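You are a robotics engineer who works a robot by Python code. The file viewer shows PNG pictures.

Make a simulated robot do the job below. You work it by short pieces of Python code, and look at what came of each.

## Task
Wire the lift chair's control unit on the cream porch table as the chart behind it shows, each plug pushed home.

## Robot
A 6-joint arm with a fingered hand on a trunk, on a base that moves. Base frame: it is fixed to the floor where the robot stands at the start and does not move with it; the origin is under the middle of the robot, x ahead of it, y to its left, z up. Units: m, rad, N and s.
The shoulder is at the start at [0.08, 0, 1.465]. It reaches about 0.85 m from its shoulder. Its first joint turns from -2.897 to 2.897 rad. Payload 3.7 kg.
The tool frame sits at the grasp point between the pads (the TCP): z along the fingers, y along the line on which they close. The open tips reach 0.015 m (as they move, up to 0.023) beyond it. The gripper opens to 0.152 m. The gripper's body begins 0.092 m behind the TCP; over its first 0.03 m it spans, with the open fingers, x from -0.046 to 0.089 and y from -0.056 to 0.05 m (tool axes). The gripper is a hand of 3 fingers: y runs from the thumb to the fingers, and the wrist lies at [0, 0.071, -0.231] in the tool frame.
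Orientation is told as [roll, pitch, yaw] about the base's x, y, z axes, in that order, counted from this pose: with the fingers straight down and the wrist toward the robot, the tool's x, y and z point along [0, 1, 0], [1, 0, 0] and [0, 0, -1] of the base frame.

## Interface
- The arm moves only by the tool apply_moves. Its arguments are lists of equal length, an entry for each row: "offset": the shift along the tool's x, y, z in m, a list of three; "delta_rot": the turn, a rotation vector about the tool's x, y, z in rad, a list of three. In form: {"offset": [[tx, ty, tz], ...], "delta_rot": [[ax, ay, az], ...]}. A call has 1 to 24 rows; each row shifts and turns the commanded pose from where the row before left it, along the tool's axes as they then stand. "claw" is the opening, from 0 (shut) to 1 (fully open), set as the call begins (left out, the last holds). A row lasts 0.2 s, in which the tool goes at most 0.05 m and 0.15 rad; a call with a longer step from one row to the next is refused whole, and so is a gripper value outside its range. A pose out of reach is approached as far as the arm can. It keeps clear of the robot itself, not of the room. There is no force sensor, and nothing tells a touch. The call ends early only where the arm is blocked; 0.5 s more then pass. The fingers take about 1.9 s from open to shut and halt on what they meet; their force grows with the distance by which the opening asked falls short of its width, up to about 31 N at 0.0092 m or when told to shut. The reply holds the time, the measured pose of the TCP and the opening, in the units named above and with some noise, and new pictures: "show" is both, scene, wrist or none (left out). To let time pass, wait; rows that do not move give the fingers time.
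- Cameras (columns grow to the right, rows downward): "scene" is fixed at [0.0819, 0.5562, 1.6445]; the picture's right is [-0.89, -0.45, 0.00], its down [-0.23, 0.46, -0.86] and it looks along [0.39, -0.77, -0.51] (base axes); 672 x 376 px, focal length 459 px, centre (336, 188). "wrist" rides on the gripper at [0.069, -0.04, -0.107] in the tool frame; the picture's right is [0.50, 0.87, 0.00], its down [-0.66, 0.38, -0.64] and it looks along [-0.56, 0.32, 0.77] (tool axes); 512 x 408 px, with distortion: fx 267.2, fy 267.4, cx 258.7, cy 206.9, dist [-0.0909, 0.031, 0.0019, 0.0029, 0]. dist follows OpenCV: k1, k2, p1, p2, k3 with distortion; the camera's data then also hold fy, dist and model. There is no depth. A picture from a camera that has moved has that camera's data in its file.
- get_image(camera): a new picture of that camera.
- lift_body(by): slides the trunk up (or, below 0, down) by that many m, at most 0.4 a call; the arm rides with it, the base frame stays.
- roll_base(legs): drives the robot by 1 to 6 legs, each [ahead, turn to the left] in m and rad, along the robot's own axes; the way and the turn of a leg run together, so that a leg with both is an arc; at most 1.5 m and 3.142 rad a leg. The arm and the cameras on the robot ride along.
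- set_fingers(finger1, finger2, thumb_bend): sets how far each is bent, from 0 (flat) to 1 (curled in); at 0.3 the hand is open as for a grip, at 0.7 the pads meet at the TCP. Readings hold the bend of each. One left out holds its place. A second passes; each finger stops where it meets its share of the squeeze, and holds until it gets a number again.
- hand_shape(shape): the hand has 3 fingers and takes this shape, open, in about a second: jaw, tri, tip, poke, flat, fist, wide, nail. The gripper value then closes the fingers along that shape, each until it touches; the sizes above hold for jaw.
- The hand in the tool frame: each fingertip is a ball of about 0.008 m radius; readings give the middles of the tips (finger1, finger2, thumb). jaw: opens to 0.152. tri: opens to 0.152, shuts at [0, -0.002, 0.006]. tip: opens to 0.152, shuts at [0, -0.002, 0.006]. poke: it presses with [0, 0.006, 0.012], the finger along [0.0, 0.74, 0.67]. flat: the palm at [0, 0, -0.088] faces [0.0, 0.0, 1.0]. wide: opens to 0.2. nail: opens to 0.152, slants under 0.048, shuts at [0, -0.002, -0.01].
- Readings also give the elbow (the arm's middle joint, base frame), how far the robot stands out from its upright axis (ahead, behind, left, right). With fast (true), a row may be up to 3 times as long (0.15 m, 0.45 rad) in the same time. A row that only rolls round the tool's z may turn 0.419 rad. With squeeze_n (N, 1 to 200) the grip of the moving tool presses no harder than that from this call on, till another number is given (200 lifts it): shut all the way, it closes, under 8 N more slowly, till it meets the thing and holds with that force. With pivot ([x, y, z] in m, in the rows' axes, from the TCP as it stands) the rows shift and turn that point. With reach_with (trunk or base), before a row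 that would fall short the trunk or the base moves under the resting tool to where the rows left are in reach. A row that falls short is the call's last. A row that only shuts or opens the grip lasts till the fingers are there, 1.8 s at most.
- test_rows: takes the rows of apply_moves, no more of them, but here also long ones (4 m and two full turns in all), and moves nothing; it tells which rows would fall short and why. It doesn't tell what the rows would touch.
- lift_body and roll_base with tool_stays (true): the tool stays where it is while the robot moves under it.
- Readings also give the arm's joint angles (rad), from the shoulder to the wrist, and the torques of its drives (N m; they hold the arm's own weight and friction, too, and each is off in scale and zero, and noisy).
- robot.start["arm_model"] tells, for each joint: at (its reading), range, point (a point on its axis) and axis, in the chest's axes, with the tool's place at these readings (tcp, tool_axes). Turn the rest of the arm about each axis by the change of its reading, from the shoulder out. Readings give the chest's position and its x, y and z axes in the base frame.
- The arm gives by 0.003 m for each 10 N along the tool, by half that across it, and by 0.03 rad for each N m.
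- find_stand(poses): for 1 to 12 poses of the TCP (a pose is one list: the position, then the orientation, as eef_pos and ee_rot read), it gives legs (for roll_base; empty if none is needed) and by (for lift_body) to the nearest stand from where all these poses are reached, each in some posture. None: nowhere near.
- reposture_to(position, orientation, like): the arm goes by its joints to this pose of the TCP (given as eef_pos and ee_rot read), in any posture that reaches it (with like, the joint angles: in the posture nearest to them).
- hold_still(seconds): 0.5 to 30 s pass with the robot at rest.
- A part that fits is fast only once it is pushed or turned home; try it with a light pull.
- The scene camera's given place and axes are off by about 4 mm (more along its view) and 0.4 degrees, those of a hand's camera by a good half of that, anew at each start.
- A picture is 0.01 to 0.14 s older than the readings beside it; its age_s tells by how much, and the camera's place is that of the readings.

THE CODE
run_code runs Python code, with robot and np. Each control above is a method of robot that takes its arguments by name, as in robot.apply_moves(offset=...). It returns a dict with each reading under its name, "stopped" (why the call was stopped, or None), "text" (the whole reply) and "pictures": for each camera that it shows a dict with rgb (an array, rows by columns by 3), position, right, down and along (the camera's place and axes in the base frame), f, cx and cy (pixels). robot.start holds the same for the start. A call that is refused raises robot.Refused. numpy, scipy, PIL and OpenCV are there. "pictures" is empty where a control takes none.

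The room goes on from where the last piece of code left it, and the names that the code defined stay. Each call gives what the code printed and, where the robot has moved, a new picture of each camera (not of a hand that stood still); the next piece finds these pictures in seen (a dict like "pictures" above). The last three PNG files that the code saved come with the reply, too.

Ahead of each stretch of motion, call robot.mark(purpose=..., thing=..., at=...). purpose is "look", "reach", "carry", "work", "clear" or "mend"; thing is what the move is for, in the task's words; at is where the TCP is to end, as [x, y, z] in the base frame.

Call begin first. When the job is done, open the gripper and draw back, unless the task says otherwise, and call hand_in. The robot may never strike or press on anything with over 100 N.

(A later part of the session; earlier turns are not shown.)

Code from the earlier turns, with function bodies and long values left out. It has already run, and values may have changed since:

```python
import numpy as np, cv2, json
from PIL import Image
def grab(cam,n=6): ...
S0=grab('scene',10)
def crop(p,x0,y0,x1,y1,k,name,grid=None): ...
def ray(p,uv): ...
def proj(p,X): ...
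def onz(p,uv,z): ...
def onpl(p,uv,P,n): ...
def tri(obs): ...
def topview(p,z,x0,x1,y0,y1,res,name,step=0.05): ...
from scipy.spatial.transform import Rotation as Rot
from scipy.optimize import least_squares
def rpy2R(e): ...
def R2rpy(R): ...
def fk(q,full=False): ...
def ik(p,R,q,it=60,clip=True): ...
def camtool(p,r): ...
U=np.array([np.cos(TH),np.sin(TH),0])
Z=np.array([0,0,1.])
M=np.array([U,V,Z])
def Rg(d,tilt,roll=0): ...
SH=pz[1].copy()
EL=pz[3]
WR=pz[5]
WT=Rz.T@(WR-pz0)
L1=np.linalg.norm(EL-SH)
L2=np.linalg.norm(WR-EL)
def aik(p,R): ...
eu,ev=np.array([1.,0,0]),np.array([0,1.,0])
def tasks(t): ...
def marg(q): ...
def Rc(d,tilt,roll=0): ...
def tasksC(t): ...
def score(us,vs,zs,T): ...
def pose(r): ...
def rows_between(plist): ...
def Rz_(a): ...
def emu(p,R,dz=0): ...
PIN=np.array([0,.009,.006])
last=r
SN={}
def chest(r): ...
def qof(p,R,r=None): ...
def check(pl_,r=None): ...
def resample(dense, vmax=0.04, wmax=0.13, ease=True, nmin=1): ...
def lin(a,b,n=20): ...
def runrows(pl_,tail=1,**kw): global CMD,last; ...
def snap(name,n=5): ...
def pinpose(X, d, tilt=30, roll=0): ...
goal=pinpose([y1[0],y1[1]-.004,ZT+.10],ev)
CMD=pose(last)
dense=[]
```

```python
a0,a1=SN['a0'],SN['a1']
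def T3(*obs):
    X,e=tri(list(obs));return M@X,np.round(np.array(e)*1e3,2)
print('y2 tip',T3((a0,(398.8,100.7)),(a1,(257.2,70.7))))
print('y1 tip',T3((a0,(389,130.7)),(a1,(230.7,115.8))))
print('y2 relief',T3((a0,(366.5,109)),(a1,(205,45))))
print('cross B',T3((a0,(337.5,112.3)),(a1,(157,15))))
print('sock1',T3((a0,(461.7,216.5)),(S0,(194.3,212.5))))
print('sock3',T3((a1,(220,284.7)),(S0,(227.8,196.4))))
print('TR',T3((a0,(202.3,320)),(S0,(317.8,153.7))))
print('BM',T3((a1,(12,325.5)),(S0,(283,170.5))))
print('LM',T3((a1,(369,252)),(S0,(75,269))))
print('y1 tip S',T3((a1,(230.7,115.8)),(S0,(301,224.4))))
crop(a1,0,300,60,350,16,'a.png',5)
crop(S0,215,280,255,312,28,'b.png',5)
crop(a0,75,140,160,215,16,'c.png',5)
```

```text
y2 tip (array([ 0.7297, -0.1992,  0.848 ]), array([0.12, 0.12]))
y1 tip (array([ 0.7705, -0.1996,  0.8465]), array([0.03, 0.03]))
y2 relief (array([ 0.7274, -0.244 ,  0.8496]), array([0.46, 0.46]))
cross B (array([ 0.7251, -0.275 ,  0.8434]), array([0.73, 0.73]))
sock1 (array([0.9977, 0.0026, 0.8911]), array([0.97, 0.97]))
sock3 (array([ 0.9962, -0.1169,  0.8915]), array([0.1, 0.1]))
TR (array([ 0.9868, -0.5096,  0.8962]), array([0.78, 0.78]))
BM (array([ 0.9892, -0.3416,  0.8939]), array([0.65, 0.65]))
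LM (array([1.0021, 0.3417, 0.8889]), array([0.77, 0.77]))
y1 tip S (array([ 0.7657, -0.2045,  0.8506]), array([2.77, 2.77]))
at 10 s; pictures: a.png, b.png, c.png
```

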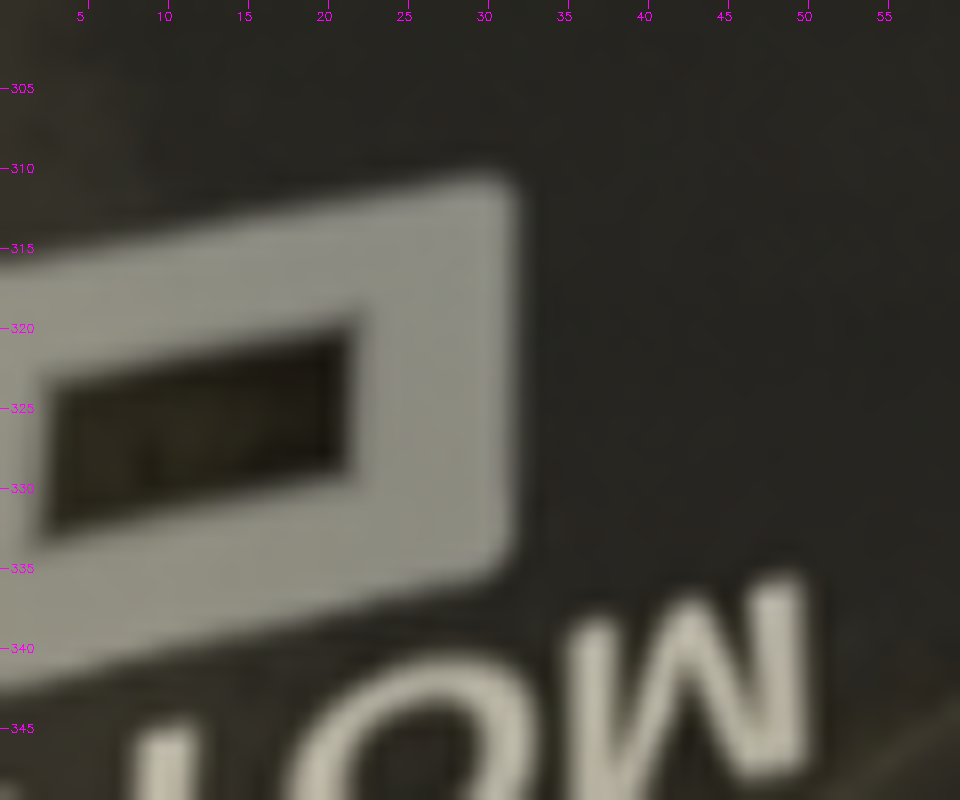

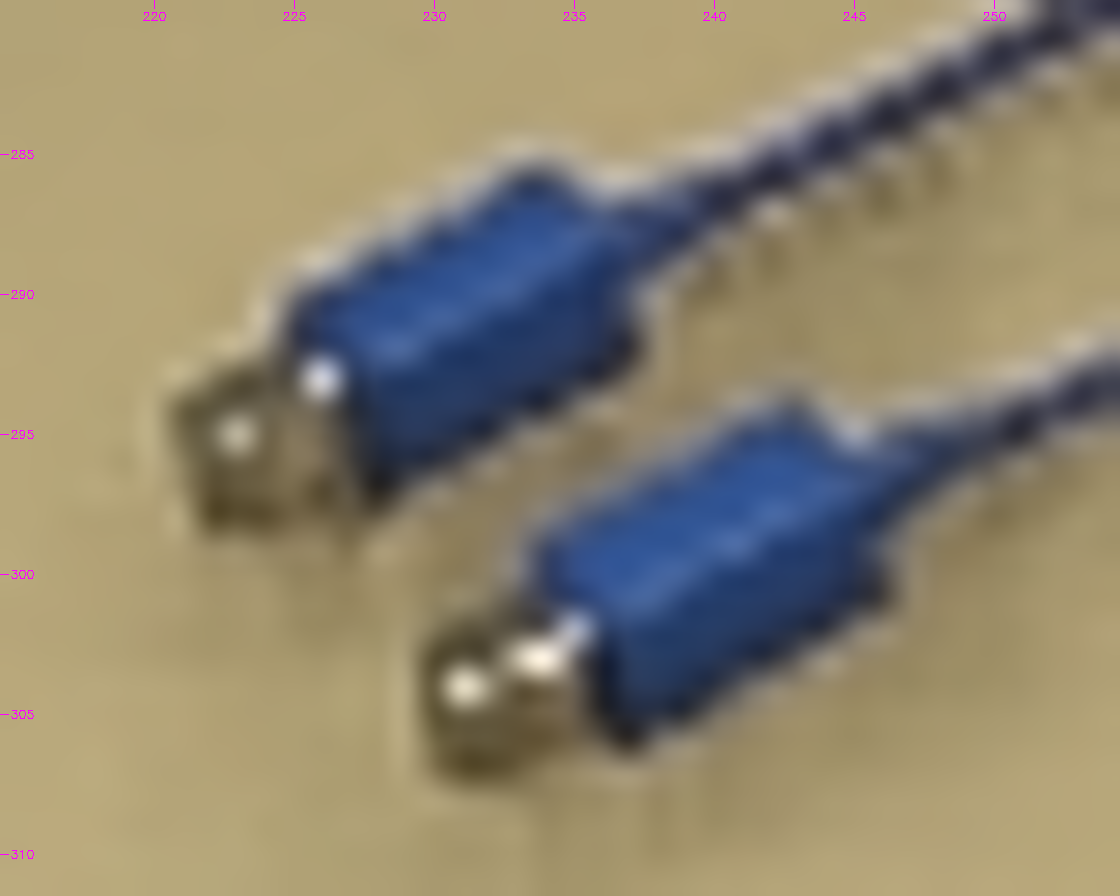

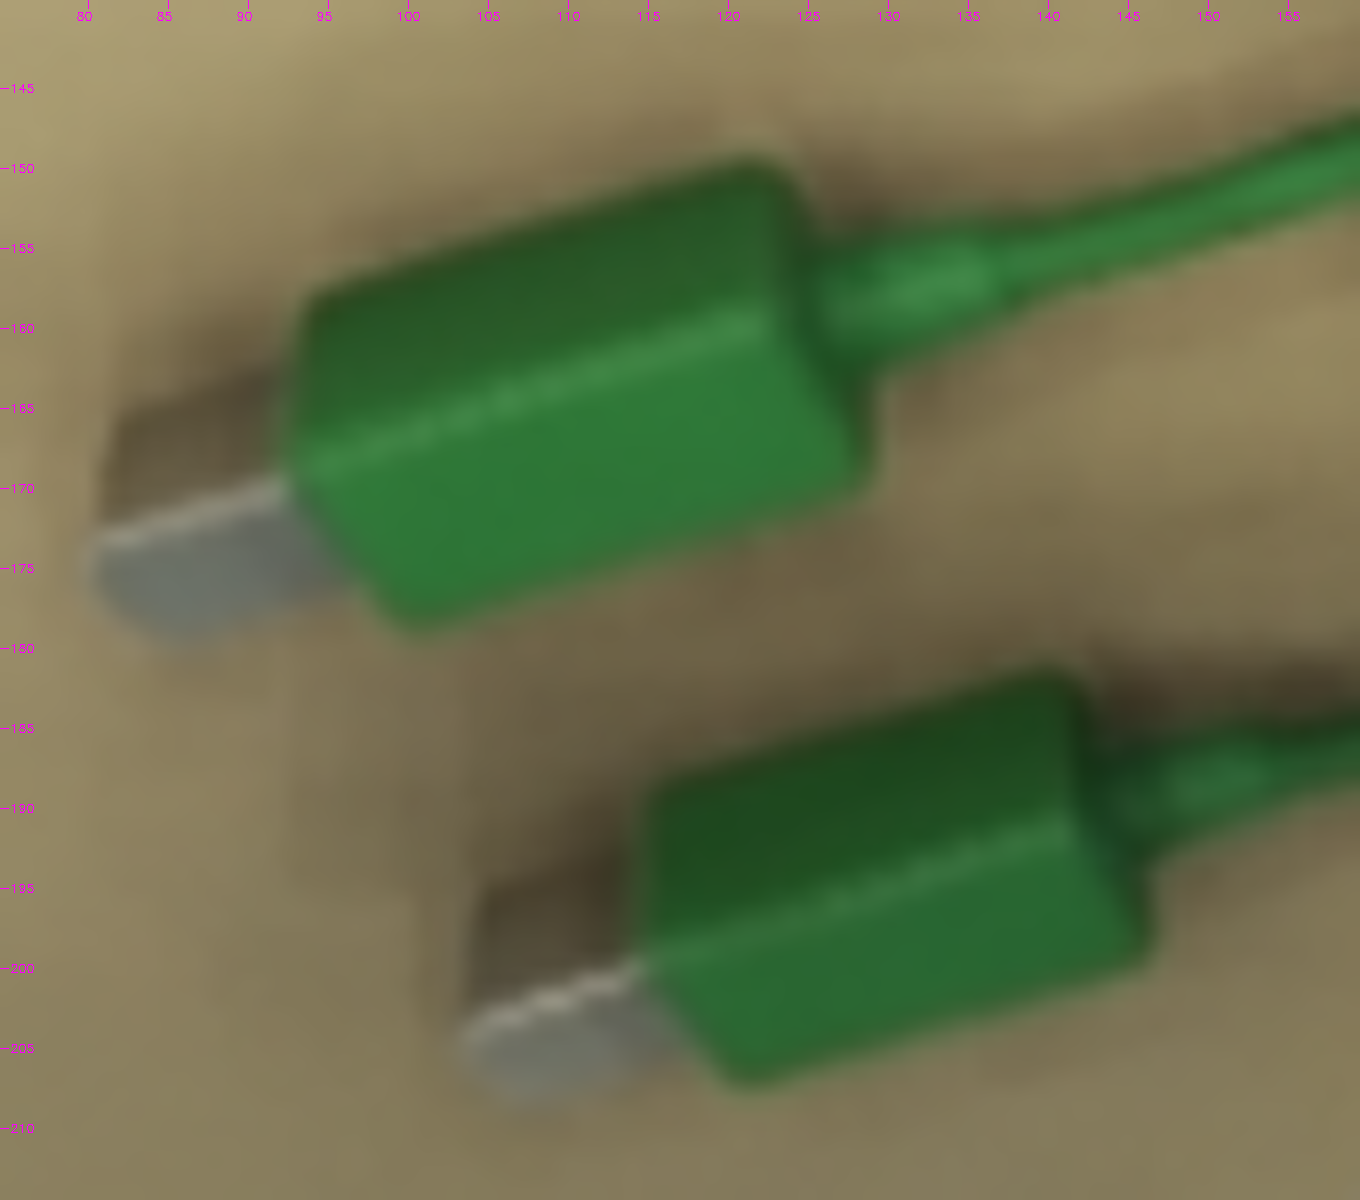

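```python
def projT(p,Xt): return proj(p,np.atleast_2d(Xt)@M)
ZT=0.841
def fitbox(p,obs,c0,yaw0):
    def f(x):
        u,v,yaw,L,W,H,l,w,h=x
        d=np.array([np.cos(yaw),np.sin(yaw),0]);lf=np.cross(Z,d);c=np.array([u,v,ZT+H/2]);res=[]
        for (kind,a,b,cc),uv in obs:
            X=c+d*a*L/2+lf*b*W/2+Z*cc*H/2 if kind=='b' else c+d*(L/2+l)+lf*b*w/2+Z*cc*h/2
            res+=list(projT(p,X)[0]-uv)
        return np.r_[res,(x[7]-.012)*30]
    o=least_squares(f,[*c0,yaw0,.028,.016,.014,.012,.012,.008]);return o.x,np.abs(o.fun).max()
# plug points -v; near side = -u = its right (-1)
print(fitbox(a0,[(('b',1,-1,-1),(94,157.5)),(('b',-1,-1,-1),(122.7,148.8)),(('b',1,-1,1),(92.3,169)),(('b',-1,-1,1),(122.7,159.3)),(('b',1,1,1),(100.3,179.6)),(('b',-1,1,1),(129.5,170.4)),(('n',1,-1,-1),(82,165.5)),(('n',1,-1,1),(80.3,173.7)),(('n',1,1,1),(85,180))],(.70,-.51),-1.57))
print(fitbox(a0,[(('b',1,-1,-1),(115.3,188.7)),(('b',-1,-1,-1),(141.3,180.6)),(('b',1,-1,1),(114,200)),(('b',-1,-1,1),(141.7,191)),(('b',1,1,1),(121,208.2)),(('b',-1,1,1),(147,199.7)),(('n',1,-1,-1),(104.7,195.3)),(('n',1,-1,1),(103.5,204)),(('n',1,1,1),(107.5,209))],(.74,-.51),-1.57))
for uv in [(2.5,323.5),(21.8,319.5),(21.5,329.3),(2,333.5),(31.8,310),(31.3,335.5)]: print('BM',M@onpl(a1,uv,U*.9965,U))
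for uv in [(123,73.5),(161,66.5),(165.8,85),(129,92.5),(113,85.7),(120,80.3),(121.5,88.2),(176.5,73.5)]: print('r1',M@onz(a0,uv,ZT+.007))
for uv in [(100,10),(145,4.5),(151,27),(107.5,33.5),(88,23.5)]: print('r2',M@onz(a0,uv,ZT+.007))
```

```text
(array([ 0.703 , -0.5033, -1.5875,  0.0263,  0.0127,  0.0165,  0.0122,  0.0074,  0.0118]), np.float64(0.2316462882323549))
(array([ 0.7423, -0.5041, -1.59  ,  0.0267,  0.0124,  0.0161,  0.0119,  0.0074,  0.0124]), np.float64(0.5568122418354449))
BM [ 0.9965 -0.3483  0.8865]
BM [ 0.9965 -0.3351  0.8864]
BM [ 0.9965 -0.3351  0.8956]
BM [ 0.9965 -0.3481  0.8955]
BM [ 0.9965 -0.3278  0.879 ]
BM [ 0.9965 -0.3282  0.9033]
r1 [ 0.6353 -0.4606  0.848 ]
r1 [ 0.6377 -0.4334  0.848 ]
r1 [ 0.6516 -0.4347  0.848 ]
r1 [ 0.6493 -0.4626  0.848 ]
r1 [ 0.6414 -0.471   0.848 ]
r1 [ 0.6391 -0.4647  0.848 ]
r1 [ 0.6447 -0.4662  0.848 ]
r1 [ 0.6455 -0.4242  0.848 ]
r2 [ 0.5964 -0.457   0.848 ]
r2 [ 0.5991 -0.4298  0.848 ]
r2 [ 0.6118 -0.4309  0.848 ]
r2 [ 0.6093 -0.4589  0.848 ]
r2 [ 0.6015 -0.4673  0.848 ]
at 10 s; pictures: none, as the robot has not moved
```

```python
g=grab('wrist',3)
print(g['position']-a1['position'],g['along']-a1['along'],np.abs(g['rgb'].astype(float)-a1['rgb']).mean())
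def shift(A,B,box):
    x0,y0,x1,y1=box
    a=cv2.cvtColor(A['rgb'][y0:y1,x0:x1],cv2.COLOR_RGB2GRAY).astype(np.float32);b=cv2.cvtColor(B['rgb'][y0:y1,x0:x1],cv2.COLOR_RGB2GRAY).astype(np.float32)
    w=np.eye(2,3,dtype=np.float32)
    cv2.findTransformECC(a,b,w,cv2.MOTION_TRANSLATION,(3,100,1e-6),None,1);return w[:,2]
print(shift(a1,g,(150,20,280,130)))
r2=robot.hold_still(seconds=0.5);g2=grab('wrist',3)
print(g2['position']-a1['position'],g2['along']-a1['along'],shift(a1,g2,(150,20,280,130)))
print(np.array(r2['eef_pos'])-last['eef_pos'],r2['ee_rot'],r2['joint angles'],r2['joint torques'],r2['chest position'],r2['bend'])
for rr in (last,r2):
    c,A=chest(rr);p,R=fk(np.array(rr['joint angles']));print(c+A@p-rr['eef_pos'])
```

```text
[0. 0. 0.] [0. 0. 0.] 1.330425985498366
[-0.0051  0.0053]
[-0.0002  0.     -0.0001] [ 0.0008 -0.0006  0.0005] [-0.1217 -0.0272]
[-0.0002 -0.0001  0.    ] [-0.004, -0.525, 1.308] [0.239, -0.026, 0.0, 1.957, -0.127, -1.806, -2.356] [-0.54, 6.41, -1.95, 6.2, -0.27, -0.07, 0.03] [0.4479, -0.1813, 1.465] [0.6, 0.6, 1.0]
[ 0.0002  0.0014 -0.0001]
[0.0013 0.0008 0.0005]
at 11 s; pictures: scene, wrist
```

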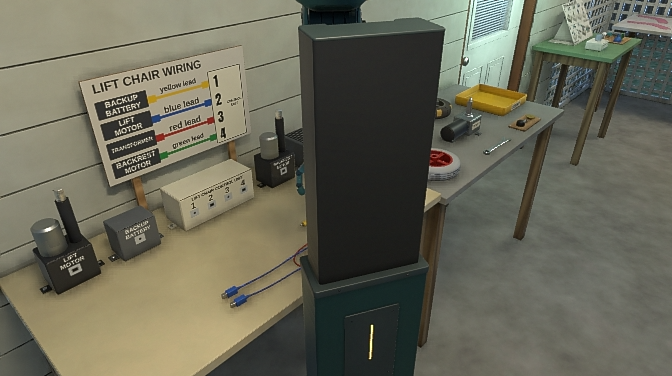

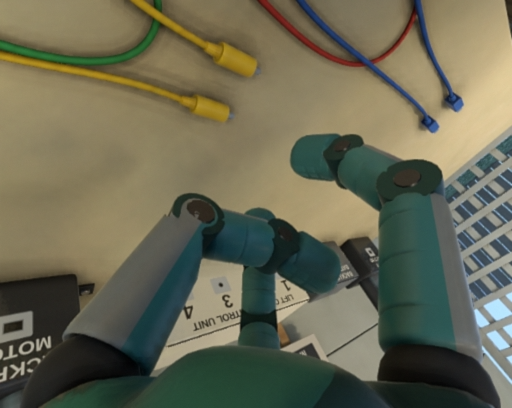

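```python
last=r2
rear=M@onz(a1,(194.5,103),ZT+.007);front=M@onz(a1,(226.3,113.7),ZT+.007);print(rear,front)
def move(goal,vmax=.04,wmax=.13,tail=1,via=None,**kw):
    pts=[CMD]+(via or [])+[goal];dense=[CMD]
    for a,b in zip(pts[:-1],pts[1:]): dense+=lin(a,b)[1:]
    m,_=check(dense[::4]+[goal])
    assert m>0.02,m
    return runrows(resample(dense,vmax,wmax),tail=tail,**kw)
def pinT(r=None):
    p,R=pose(r or last);return M@(p+R@PIN)
def resync():
    global CMD
    CMD=pose(last)
resync()
g=pinpose([rear[0]+.005,rear[1]+.009,ZT+.042],ev)
robot.mark(purpose='reach',thing='yellow lead plug',at=g[0].tolist())
move(g,.025,tail=2);b0=snap('b0');print(pinT(),last['joint torques'])
crop(b0,160,60,400,260,6,'a.png',10)
c_=camtool(b0,last);print(c_['position'],c_['right'],c_['along'])
```

```text
[ 0.7676 -0.2342  0.848 ] [ 0.7691 -0.2054  0.848 ]
Traceback (most recent call last):
  File "code19", line 6, in move
    m,_=check(dense[::4]+[goal])
        ~~~~~^^^^^^^^^^^^^^^^^^^
  File "code12", line 9, in check
    qs=[qof(p,R,r) for p,R in pl_]
        ~~~^^^^^^^
  File "code12", line 6, in qof
    s_=[x for x in aik(A.T@(p-c),A.T@R) if x[5]<0]
                   ~~~^^^^^^^^^^^^^^^^^
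  File "code6", line 21, in aik
    q=np.array([q1,ph-b-a1,0,g-(a2-a1),0,0,0])
                   ~~~~^~~
TypeError: unsupported operand type(s) for -: 'float' and 'dict'
at 11 s; pictures: none, as the robot has not moved
```

```python
_AN1=np.arctan2((EL-SH)[0],-(EL-SH)[2]);_AN2=np.arctan2((WR-EL)[0],-(WR-EL)[2]);_L1=L1;_L2=L2
def aik(p,R):
    w=p+R@WT-SH;out=[]
    D=np.linalg.norm(w)
    if D>_L1+_L2: return out
    c=(D*D-_L1**2-_L2**2)/(2*_L1*_L2)
    if c<-1: return out
    g=np.arccos(c);q1=-np.arctan2(w[1],w[0]);rho=np.hypot(w[0],w[1])
    ph=np.arctan2(rho,-w[2]);b=np.arctan2(_L2*np.sin(g),_L1+_L2*np.cos(g))
    q=np.array([q1,ph-b-_AN1,0,g-(_AN2-_AN1),0,0,0])
    _,Rr,pts,axs=fk(q,True)
    B=np.array([np.cross(axs[5],axs[4]),axs[5],axs[4]]).T
    e=Rot.from_matrix(B.T@R@Rr.T@B).as_euler('ZYZ')
    for ee in (e,np.array([e[0]+np.pi,-e[1],e[2]+np.pi])):
        qq=q.copy();qq[4:]=(ee+np.pi)%(2*np.pi)-np.pi;out.append(qq)
    return out
move(g,.025,tail=2);snap('b0');print(pinT(),last['joint torques'])
crop(SN['b0'],160,60,400,260,6,'a.png',10)
c_=camtool(SN['b0'],last);print(c_['position'],c_['right'],c_['along'])
```

```text
t 12.1 err mm(uvz) [-2.7 -1.3  1.2] rot deg [-0.21  0.2   0.09] q [0.206, -0.016, 0.0, 1.707, -0.136, -1.576, -2.293]
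[ 0.7699 -0.2264  0.8842] [-0.65, 5.94, -1.89, 6.58, -0.37, -0.02, 0.06]
[ 0.0691 -0.0398 -0.1053] [0.4991 0.8666 0.0005] [-0.558   0.321   0.7652]
at 12 s; pictures: scene, wrist, a.png
```

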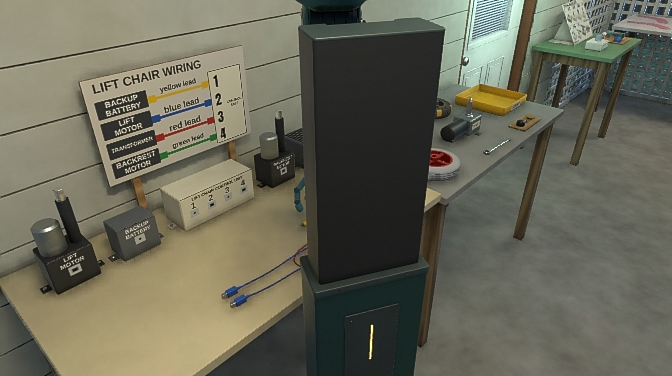

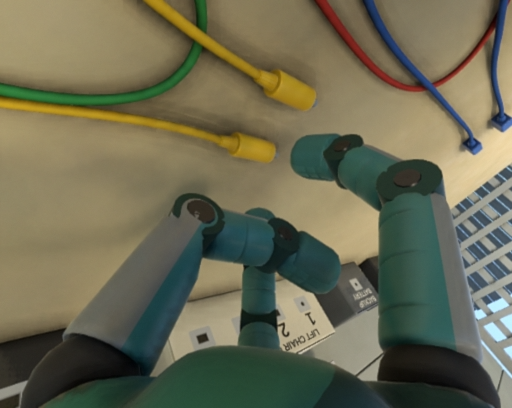

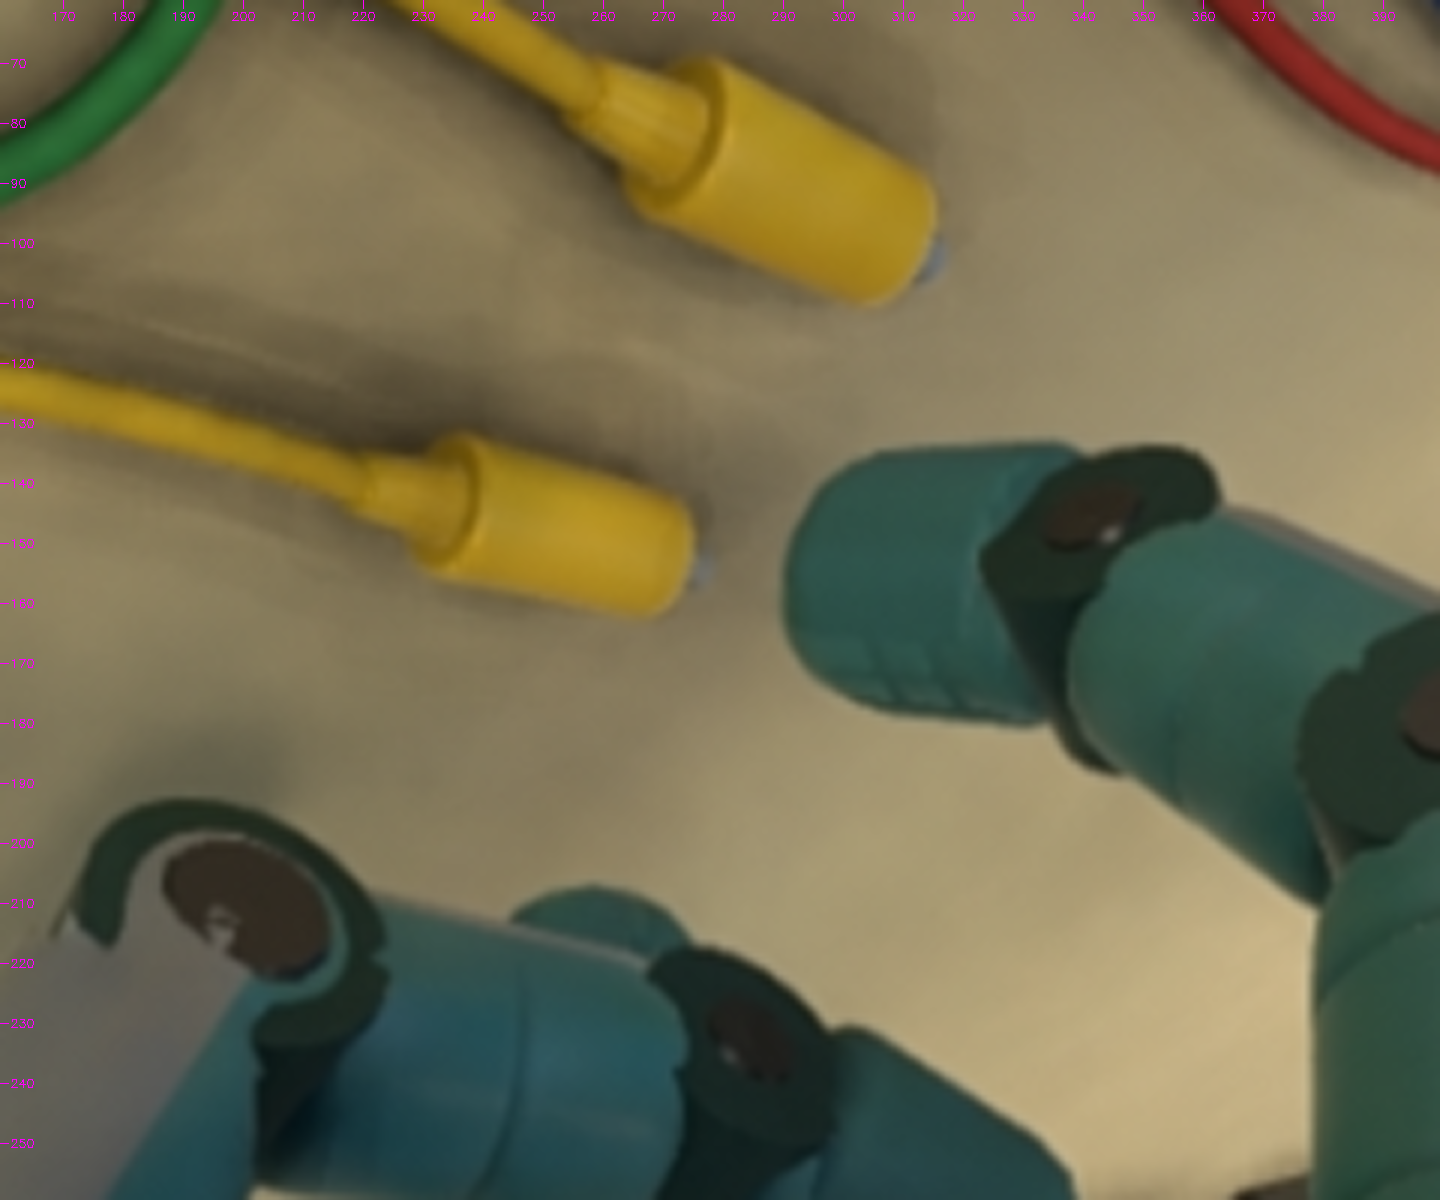

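```python
from scipy.ndimage import map_coordinates,gaussian_filter
from scipy.spatial import ConvexHull
def chroma(p,col):
    im=p['rgb'].astype(float)+4;R_,G_,B_=im[...,0],im[...,1],im[...,2];S_=R_+G_+B_
    return {'y':(R_-B_)/S_,'r':(R_-G_)/S_,'g':(G_-R_)/S_,'b':(B_-R_)/S_}[col]
_t=np.linspace(0,2*np.pi,48,endpoint=False)
def cylpts(R,L,b=.0008):
    # x along plug, origin at the body's front face
    return np.concatenate([np.c_[np.full(48,x),rr*np.cos(_t),rr*np.sin(_t)] for x,rr in((0,R-b),(-b,R),(-L+b,R),(-L,R-b))])
def boxpts(L,W,H,b=.001,x1=0):
    o=[]
    for x,sx in((x1,-1),(x1-L,1)):
        for sy in(-1,1):
            for sz in(-1,1):
                o+=[(x,sy*(W/2-b),sz*(H/2-b)),(x+sx*b*.3,sy*(W/2-b*.3),sz*(H/2-b*.3)),(x+sx*b,sy*W/2,sz*(H/2-b)),(x+sx*b,sy*(W/2-b),sz*H/2)]
    return np.array(o)
def hull(uv): return uv[ConvexHull(uv).vertices]
def sdist(H,Q):
    E=np.roll(H,-1,0)-H;N=np.c_[E[:,1],-E[:,0]];N/=np.linalg.norm(N,axis=1)[:,None]+1e-12
    return (Q@N.T-(H*N).sum(1)).max(1)
def samp(H,step=1.5):
    E=np.roll(H,-1,0)-H;l=np.linalg.norm(E,axis=1);c=np.r_[0,np.cumsum(l)];t=np.arange(0,c[-1],step)
    i=np.searchsorted(c,t,'right')-1
    return H[i]+E[i]*((t-c[i])/l[i])[:,None],np.c_[E[i,1],-E[i,0]]/l[i][:,None]
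def teal(im): return (im[...,1]>im[...,0]+8)&(im[...,2]>im[...,0]+6)&(im[...,2]<im[...,1]*1.35)&(im[...,2]>im[...,1]*.72)
def edges(p,col,H,rng=4,thr=.12):
    C=chroma(p,col);Q,N=samp(H);t=np.arange(-rng,rng+.01,.25);out=[]
    im=p['rgb'].astype(float)
    tm=cv2.dilate(cv2.morphologyEx(teal(im).astype(np.uint8),cv2.MORPH_OPEN,np.ones((4,4),np.uint8)),np.ones((5,5),np.uint8))
    for q,n in zip(Q,N):
        X=q+t[:,None]*n
        if X.min()<1 or X[:,0].max()>im.shape[1]-2 or X[:,1].max()>im.shape[0]-2: continue
        v=map_coordinates(C,[X[:,1],X[:,0]],order=1)
        hi,lo=v[:3].mean(),v[-3:].mean()
        if hi-lo<thr: continue
        k=np.where(v<(hi+lo)/2)[0][0]
        if k==0: continue
        e=q+n*(t[k-1]+.25*(v[k-1]-(hi+lo)/2)/(v[k-1]-v[k]))
        if tm[int(round(e[1])),int(round(e[0]))]: continue
        out.append(e)
    return np.array(out).reshape(-1,2)
def Rplug(yaw,pitch=0,roll=0): return Rot.from_euler('ZYX',[yaw,-pitch,roll]).as_matrix()
def fitsil(views,col,model,x0,prior=None,rngs=(7,4,3,3),thr=.12):
    # model(x)-> base-frame points
    x=np.array(x0,float)
    for rng in rngs:
        Es=[edges(p,col,hull(proj(p,model(x))),rng,thr) for p in views]
        def f(x):
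            X=model(x);r_=[sdist(hull(proj(p,X)),E) for p,E in zip(views,Es) if len(E)]
            return np.concatenate(r_+([prior(x)] if prior else []))
        o=least_squares(f,x,loss='soft_l1',f_scale=.5,x_scale='jac',diff_step=None);x=o.x
    return x,[ (len(E),round(float(np.median(np.abs(sdist(hull(proj(p,model(x))),E)))),2)) for p,E in zip(views,Es) if len(E)],Es
def overlay(p,box,k,name,polys=(),pts=(),grid=10):
    x0,y0,x1,y1=[int(b) for b in box];x0=max(x0,0);y0=max(y0,0);crop(p,x0,y0,x1,y1,k,name,grid);c=np.array(Image.open(name))
    f=lambda uv:((np.array(uv)-[x0,y0]+.5)*k*16).astype(np.int32)
    for H in polys: cv2.polylines(c,[f(H)],True,(0,255,255),1,cv2.LINE_AA,4)
    for q in pts: cv2.circle(c,tuple(int(a) for a in f(q)),24,(255,0,0),-1,cv2.LINE_AA,4)
    Image.fromarray(c).save(name)
mod=lambda x:(cylpts(x[4],x[5])@Rplug(x[3]).T+x[:3])@M
for nm,x0 in(('y1',[.769,-.208,.848,1.55,.007,.027]),('y2',[.729,-.208,.848,1.55,.007,.027])):
    for vs in(['a1','b0'],['a0','a1','b0']):
        x,st,Es=fitsil([SN[v] for v in vs],'y',mod,x0);print(nm,vs,x,st)
    if nm=='y1': xy1=x;overlay(SN['b0'],(210,120,290,180),14,'a.png',[hull(proj(SN['b0'],mod(x)))],Es[-1])
    else: xy2=x
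```

```text
y1 ['a1', 'b0'] [ 0.771  -0.205   0.8442  1.5278  0.0068  0.029 ] [(66, 0.16), (77, 0.1)]
y1 ['a0', 'a1', 'b0'] [ 0.7699 -0.2067  0.8462  1.5271  0.0067  0.0288] [(46, 0.37), (66, 0.21), (78, 0.14)]
y2 ['a1', 'b0'] [ 0.7308 -0.2017  0.8425  1.5499  0.0069  0.0294] [(74, 0.14), (87, 0.13)]
y2 ['a0', 'a1', 'b0'] [ 0.73   -0.2048  0.8459  1.55    0.0067  0.0288] [(48, 0.36), (74, 0.24), (88, 0.17)]
at 12 s; pictures: a.png
```

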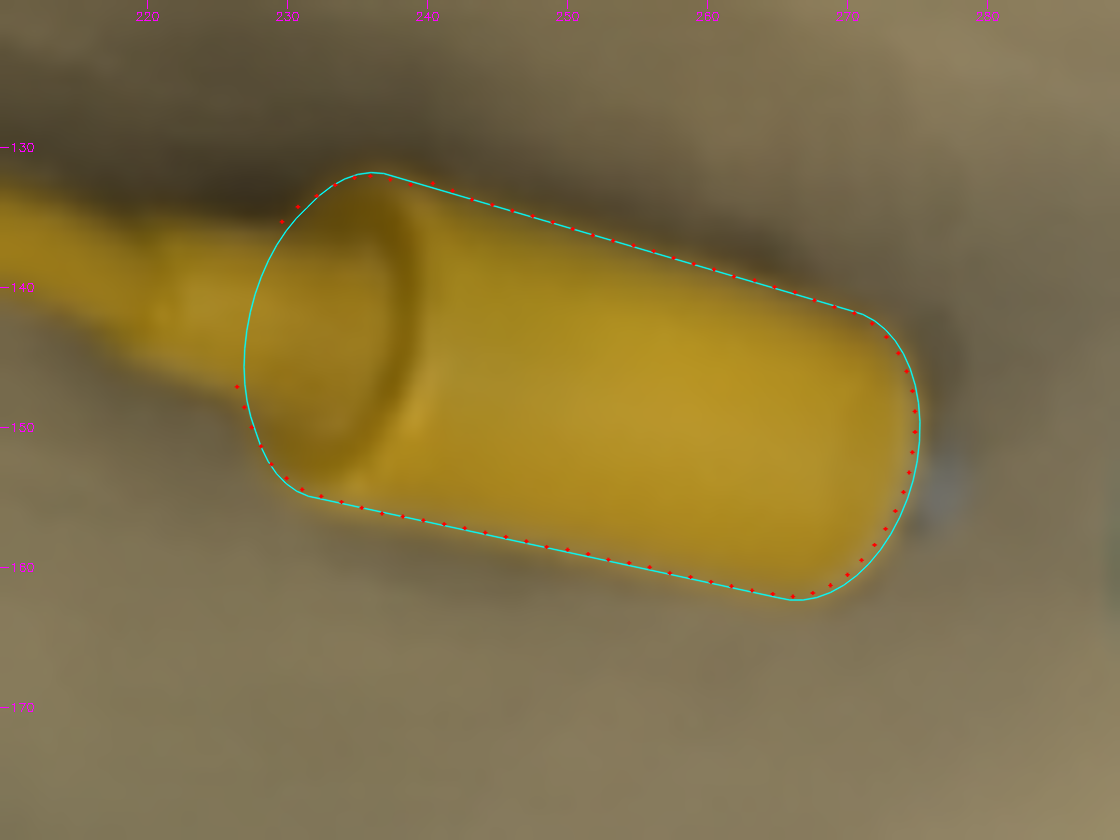

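```python
cur=pinT()
def shiftT(d,**kw):
    return move((CMD[0]+M.T@np.array(d),CMD[1]),**kw)
shiftT(np.array([.773,-.2255,.8525])-cur,vmax=.012,tail=2)
snap('b1');print(pinT(),last['joint torques'],last['fingertips'],last['bend'])
x,st,Es=fitsil([SN['b1']],'y',lambda x:mod(np.r_[x[:2],.8465,x[2],.0067,.0288]),[.77,-.2067,1.53]);print(x,st)
crop(SN['b1'],200,80,400,260,7,'a.png',10)
```

```text
t 13.4 err mm(uvz) [-2.  -1.6  0.8] rot deg [-0.26  0.1   0.03] q [0.197, -0.002, 0.0, 1.569, -0.138, -1.456, -2.269]
[ 0.7737 -0.2258  0.8521] [-0.75, 6.79, -1.9, 6.26, -0.33, -0.01, 0.05] [[0.0231, 0.0136, 0.0066], [-0.0232, 0.0139, 0.0058], [0.0003, 0.029, -0.0399]] [0.6, 0.6, 1.0]
[ 0.769  -0.2081  1.5274] [(76, 0.33)]
at 13 s; pictures: scene, wrist, a.png
```

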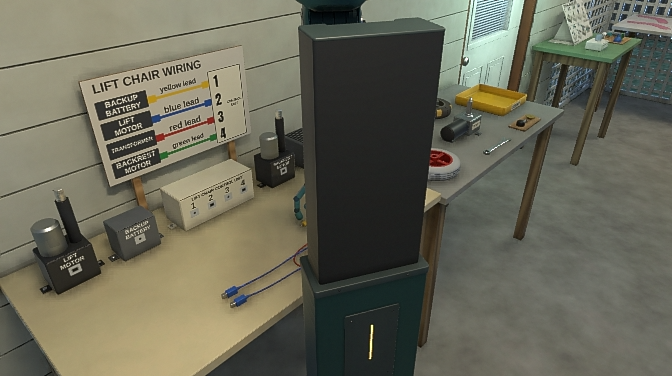

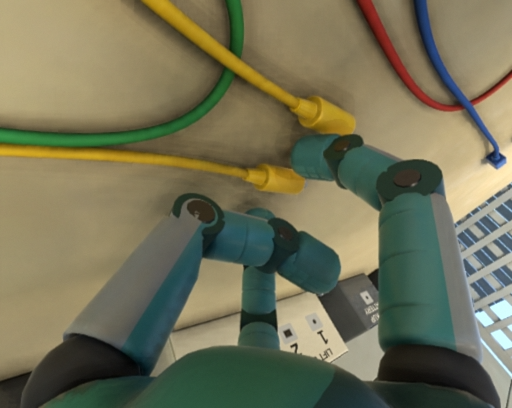

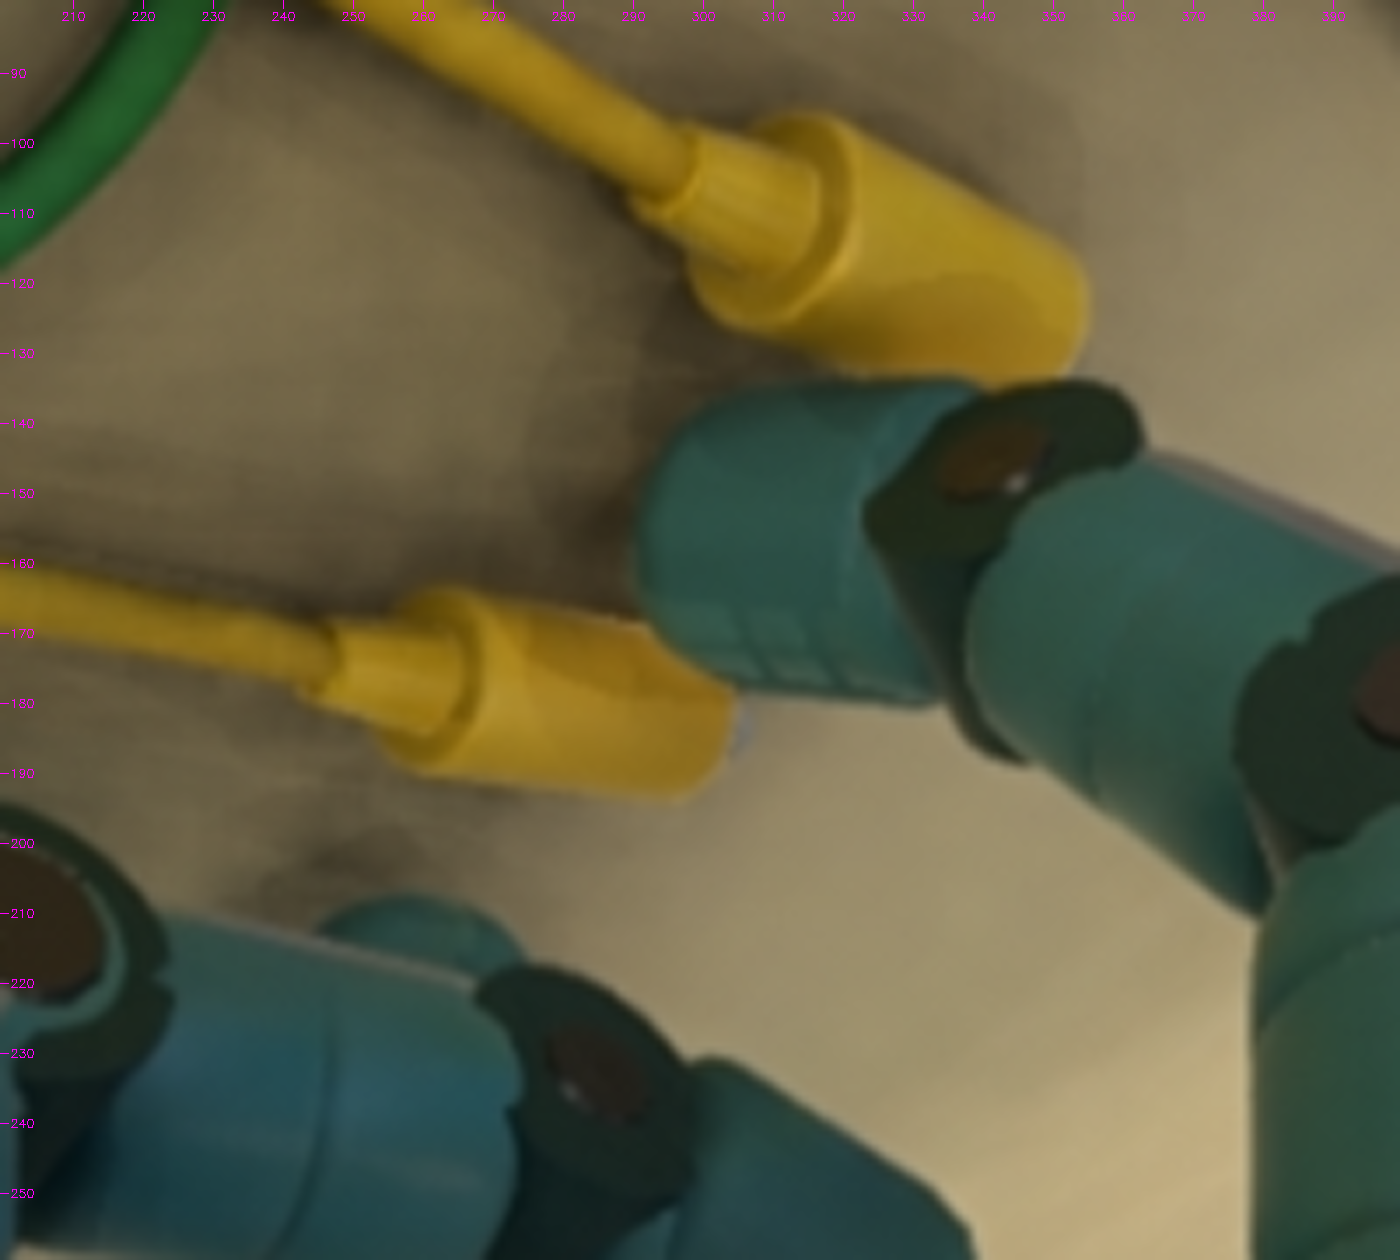

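```python
shiftT([-.001,-.001,-.0035],vmax=.004,tail=2)
snap('b2');print(pinT(),last['joint torques'],last['fingertips'],last['bend'])
print(M@(SN['b2']['position']-SN['b1']['position']))
for n in('b1','b2'):
    x,st,Es=fitsil([SN[n]],'y',lambda x:mod(np.r_[x[:3],x[3],.0067,.0288]),[.77,-.2067,.8465,1.53]);print(x,st)
    x,st,Es=fitsil([SN[n]],'y',lambda x:mod(np.r_[x[:3],x[3],.0067,.0288]),[.73,-.2067,.8465,1.53]);print(x,st)
crop(SN['b2'],200,80,400,260,7,'a.png',10)
```

```text
t 14.1 err mm(uvz) [-1.3 -1.9  0.9] rot deg [-0.26  0.1   0.03] q [0.202, 0.002, 0.0, 1.553, -0.138, -1.442, -2.274]
[ 0.7734 -0.2271  0.8487] [-0.79, 6.41, -1.94, 6.47, -0.33, -0.1, 0.04] [[0.0231, 0.0136, 0.0066], [-0.0232, 0.0139, 0.0058], [0.0003, 0.029, -0.0399]] [0.6, 0.6, 1.0]
[-0.0003 -0.0016 -0.003 ]
[ 0.7706 -0.2055  0.8446  1.5284] [(73, 0.11)]
[ 0.7295 -0.206   0.8461  1.5575] [(81, 0.15)]
[ 0.7701 -0.2056  0.8452  1.534 ] [(75, 0.11)]
[ 0.7292 -0.2067  0.8473  1.5521] [(69, 0.19)]
at 14 s; pictures: scene, wrist, a.png
```

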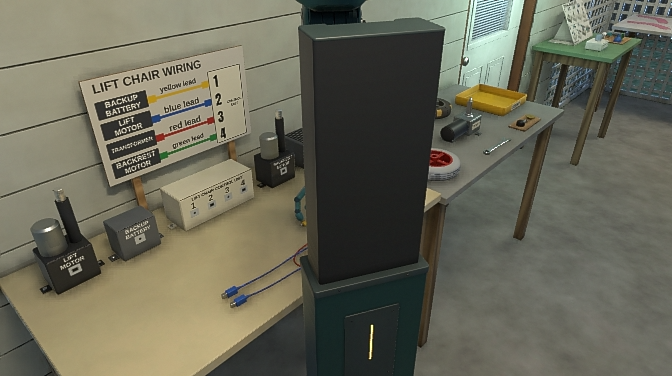

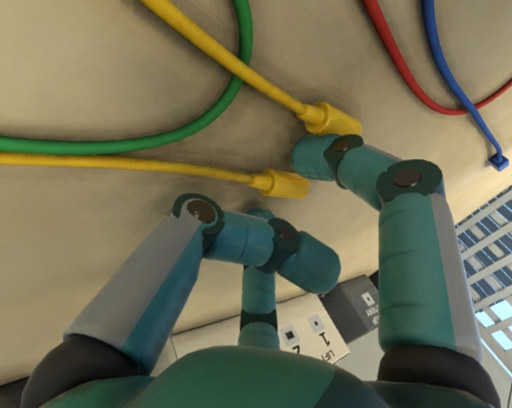

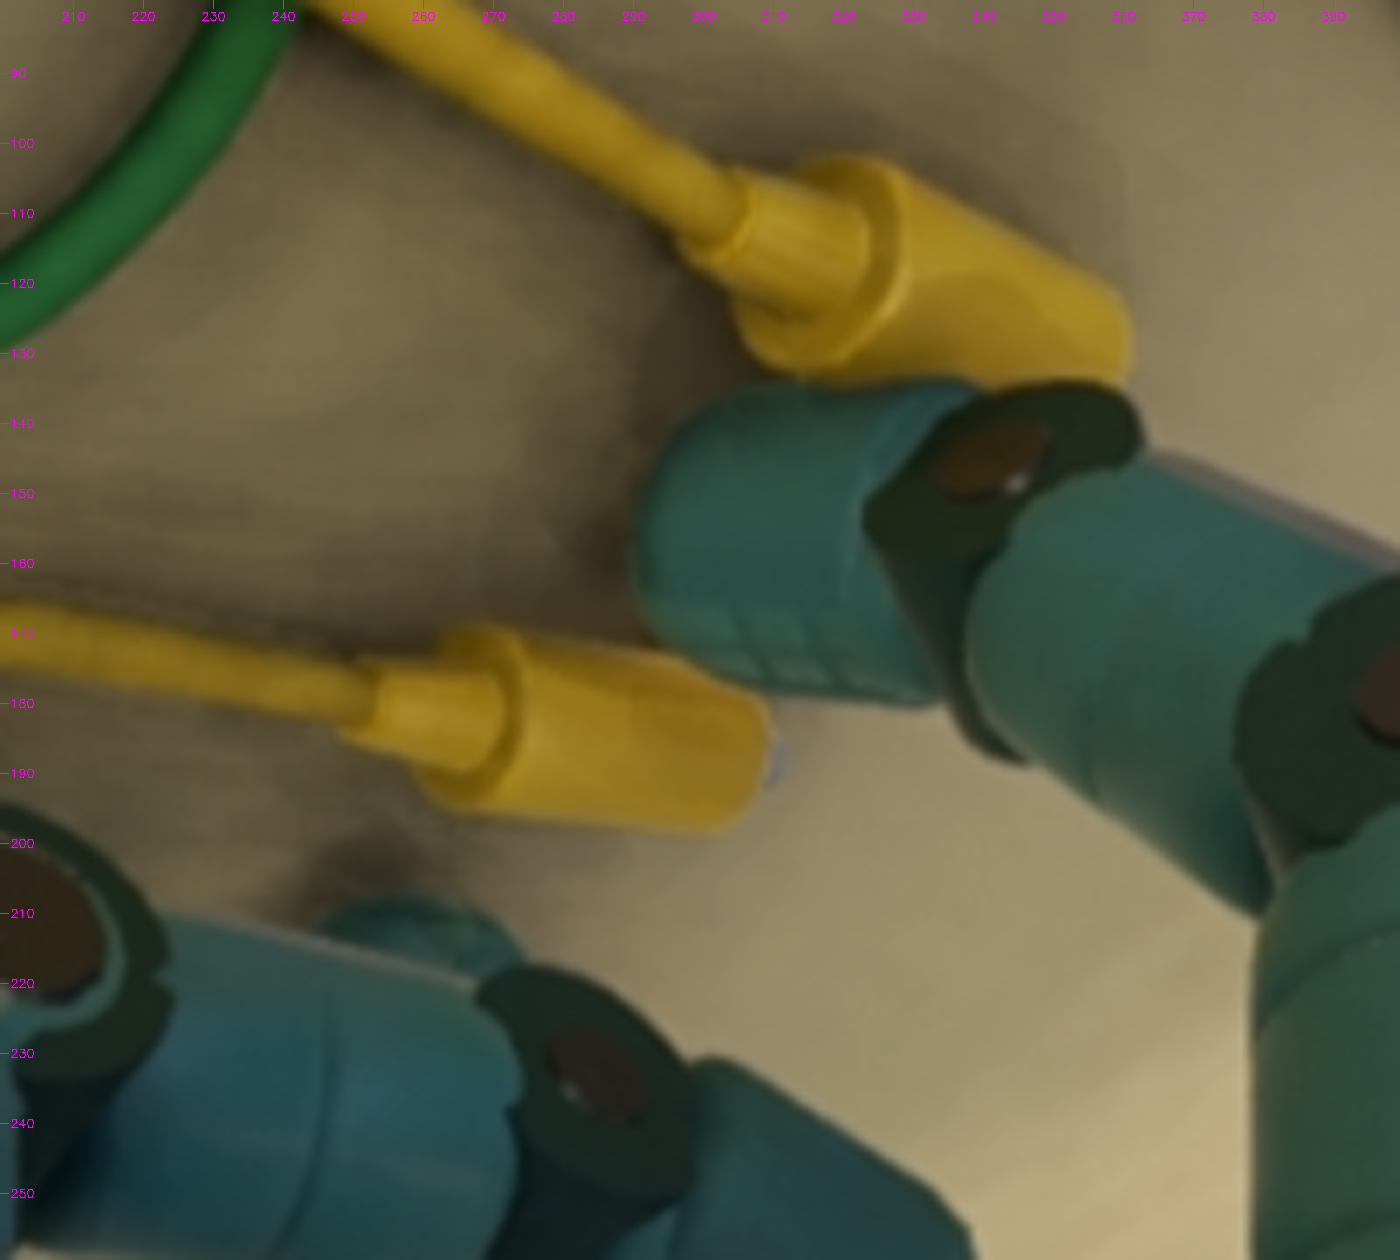

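```python
last=robot.set_fingers(finger1=0.7,finger2=0.7)
print(last['bend'],last['fingertips'],last['joint torques'],pinT())
snap('b3');crop(SN['b3'],200,80,400,260,7,'a.png',10)
```

```text
[0.63, 0.64, 1.0] [[0.0145, 0.0083, 0.0113], [-0.014, 0.0083, 0.0114], [0.0003, 0.029, -0.0399]] [0.04, 3.23, -1.92, 2.43, -1.33, 1.05, 0.06] [ 0.7728 -0.2285  0.8532]
at 15 s; pictures: scene, wrist, a.png
```

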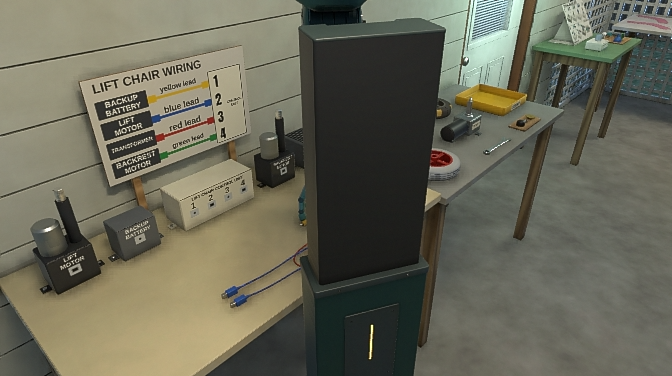

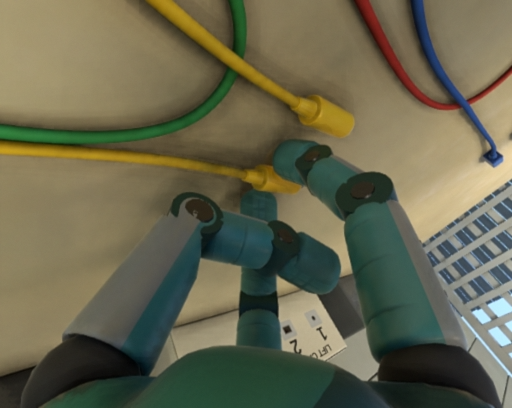

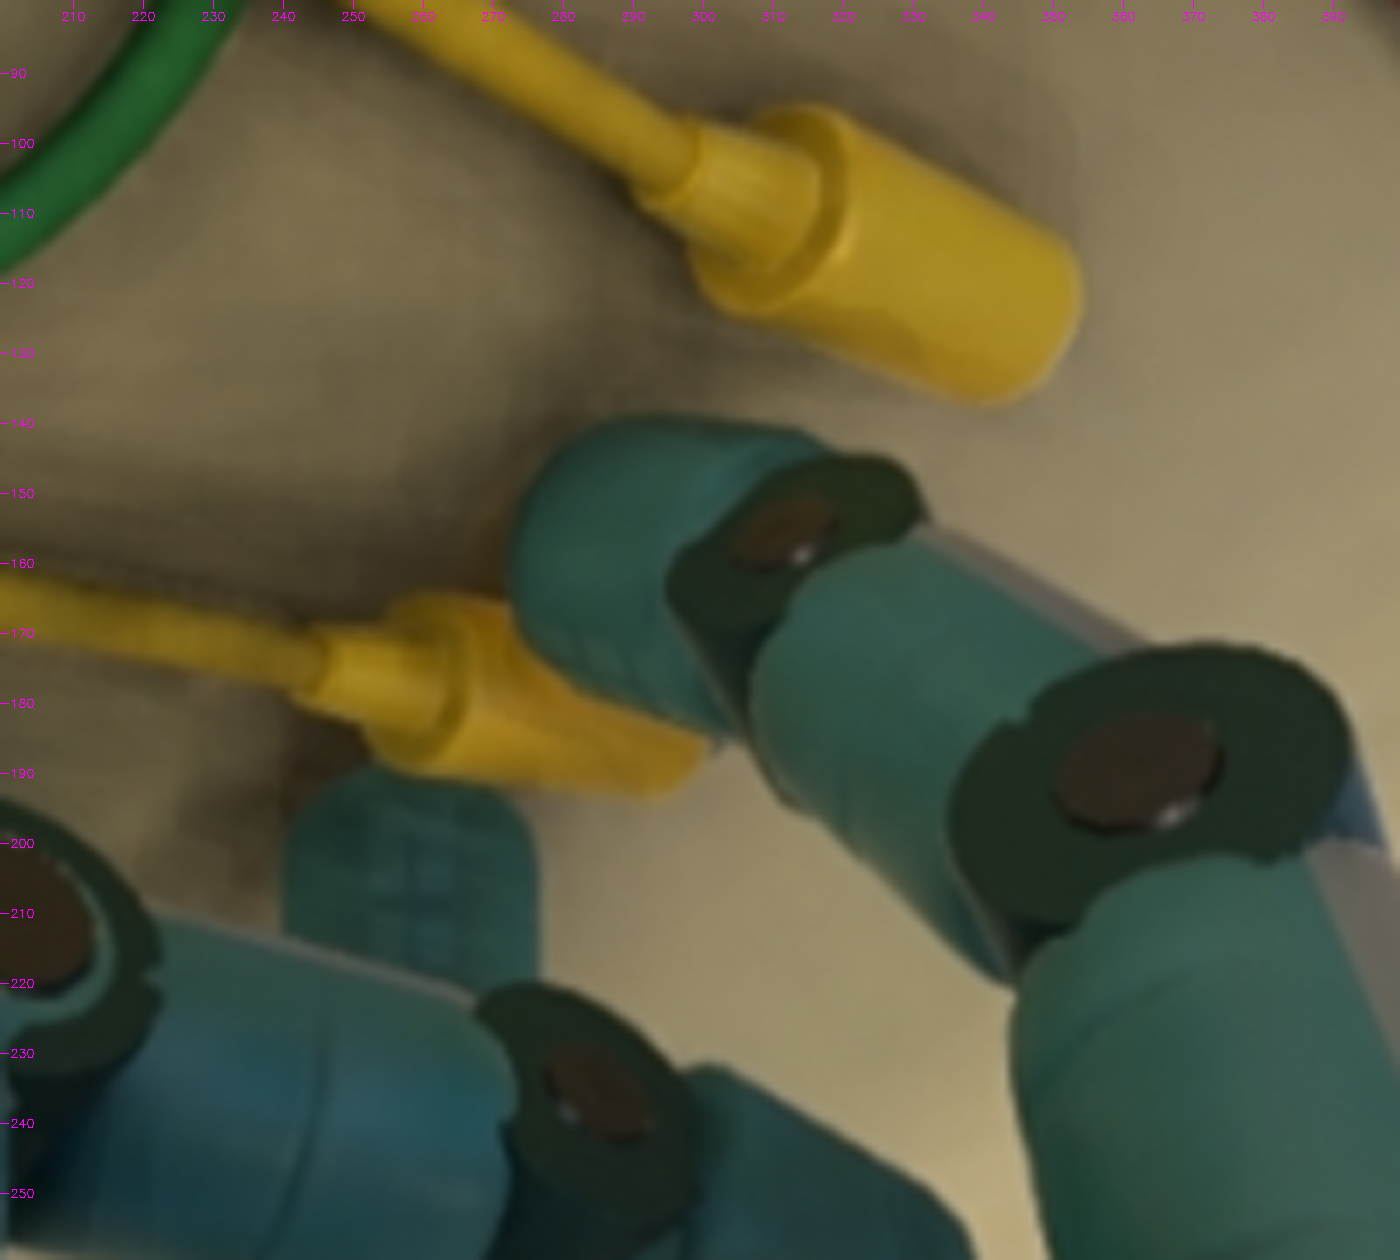

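```python
robot.mark(purpose='carry',thing='yellow lead plug, aside to unhook it from the green lead',at=(M.T@np.array([.87,-.38,.853])).tolist())
shiftT([.02,-.012,.03],vmax=.02,tail=1)
snap('c0');print(last['bend'],last['fingertips'],last['joint torques'],pinT())
crop(SN['c0'],200,120,380,260,8,'a.png',10)
```

```text
t 16.7 err mm(uvz) [-0.7 -0.3  0.1] rot deg [-0.26  0.05 -0.17] q [0.187, 0.059, 0.0, 1.599, -0.14, -1.545, -2.271]
[0.64, 0.64, 0.99] [[0.0119, 0.007, 0.0122], [-0.0128, 0.0069, 0.0121], [0.0003, 0.029, -0.0399]] [-0.73, 7.82, -1.87, 6.07, -0.27, -0.12, 0.06] [ 0.794  -0.2375  0.8779]
at 17 s; pictures: scene, wrist, a.png
```

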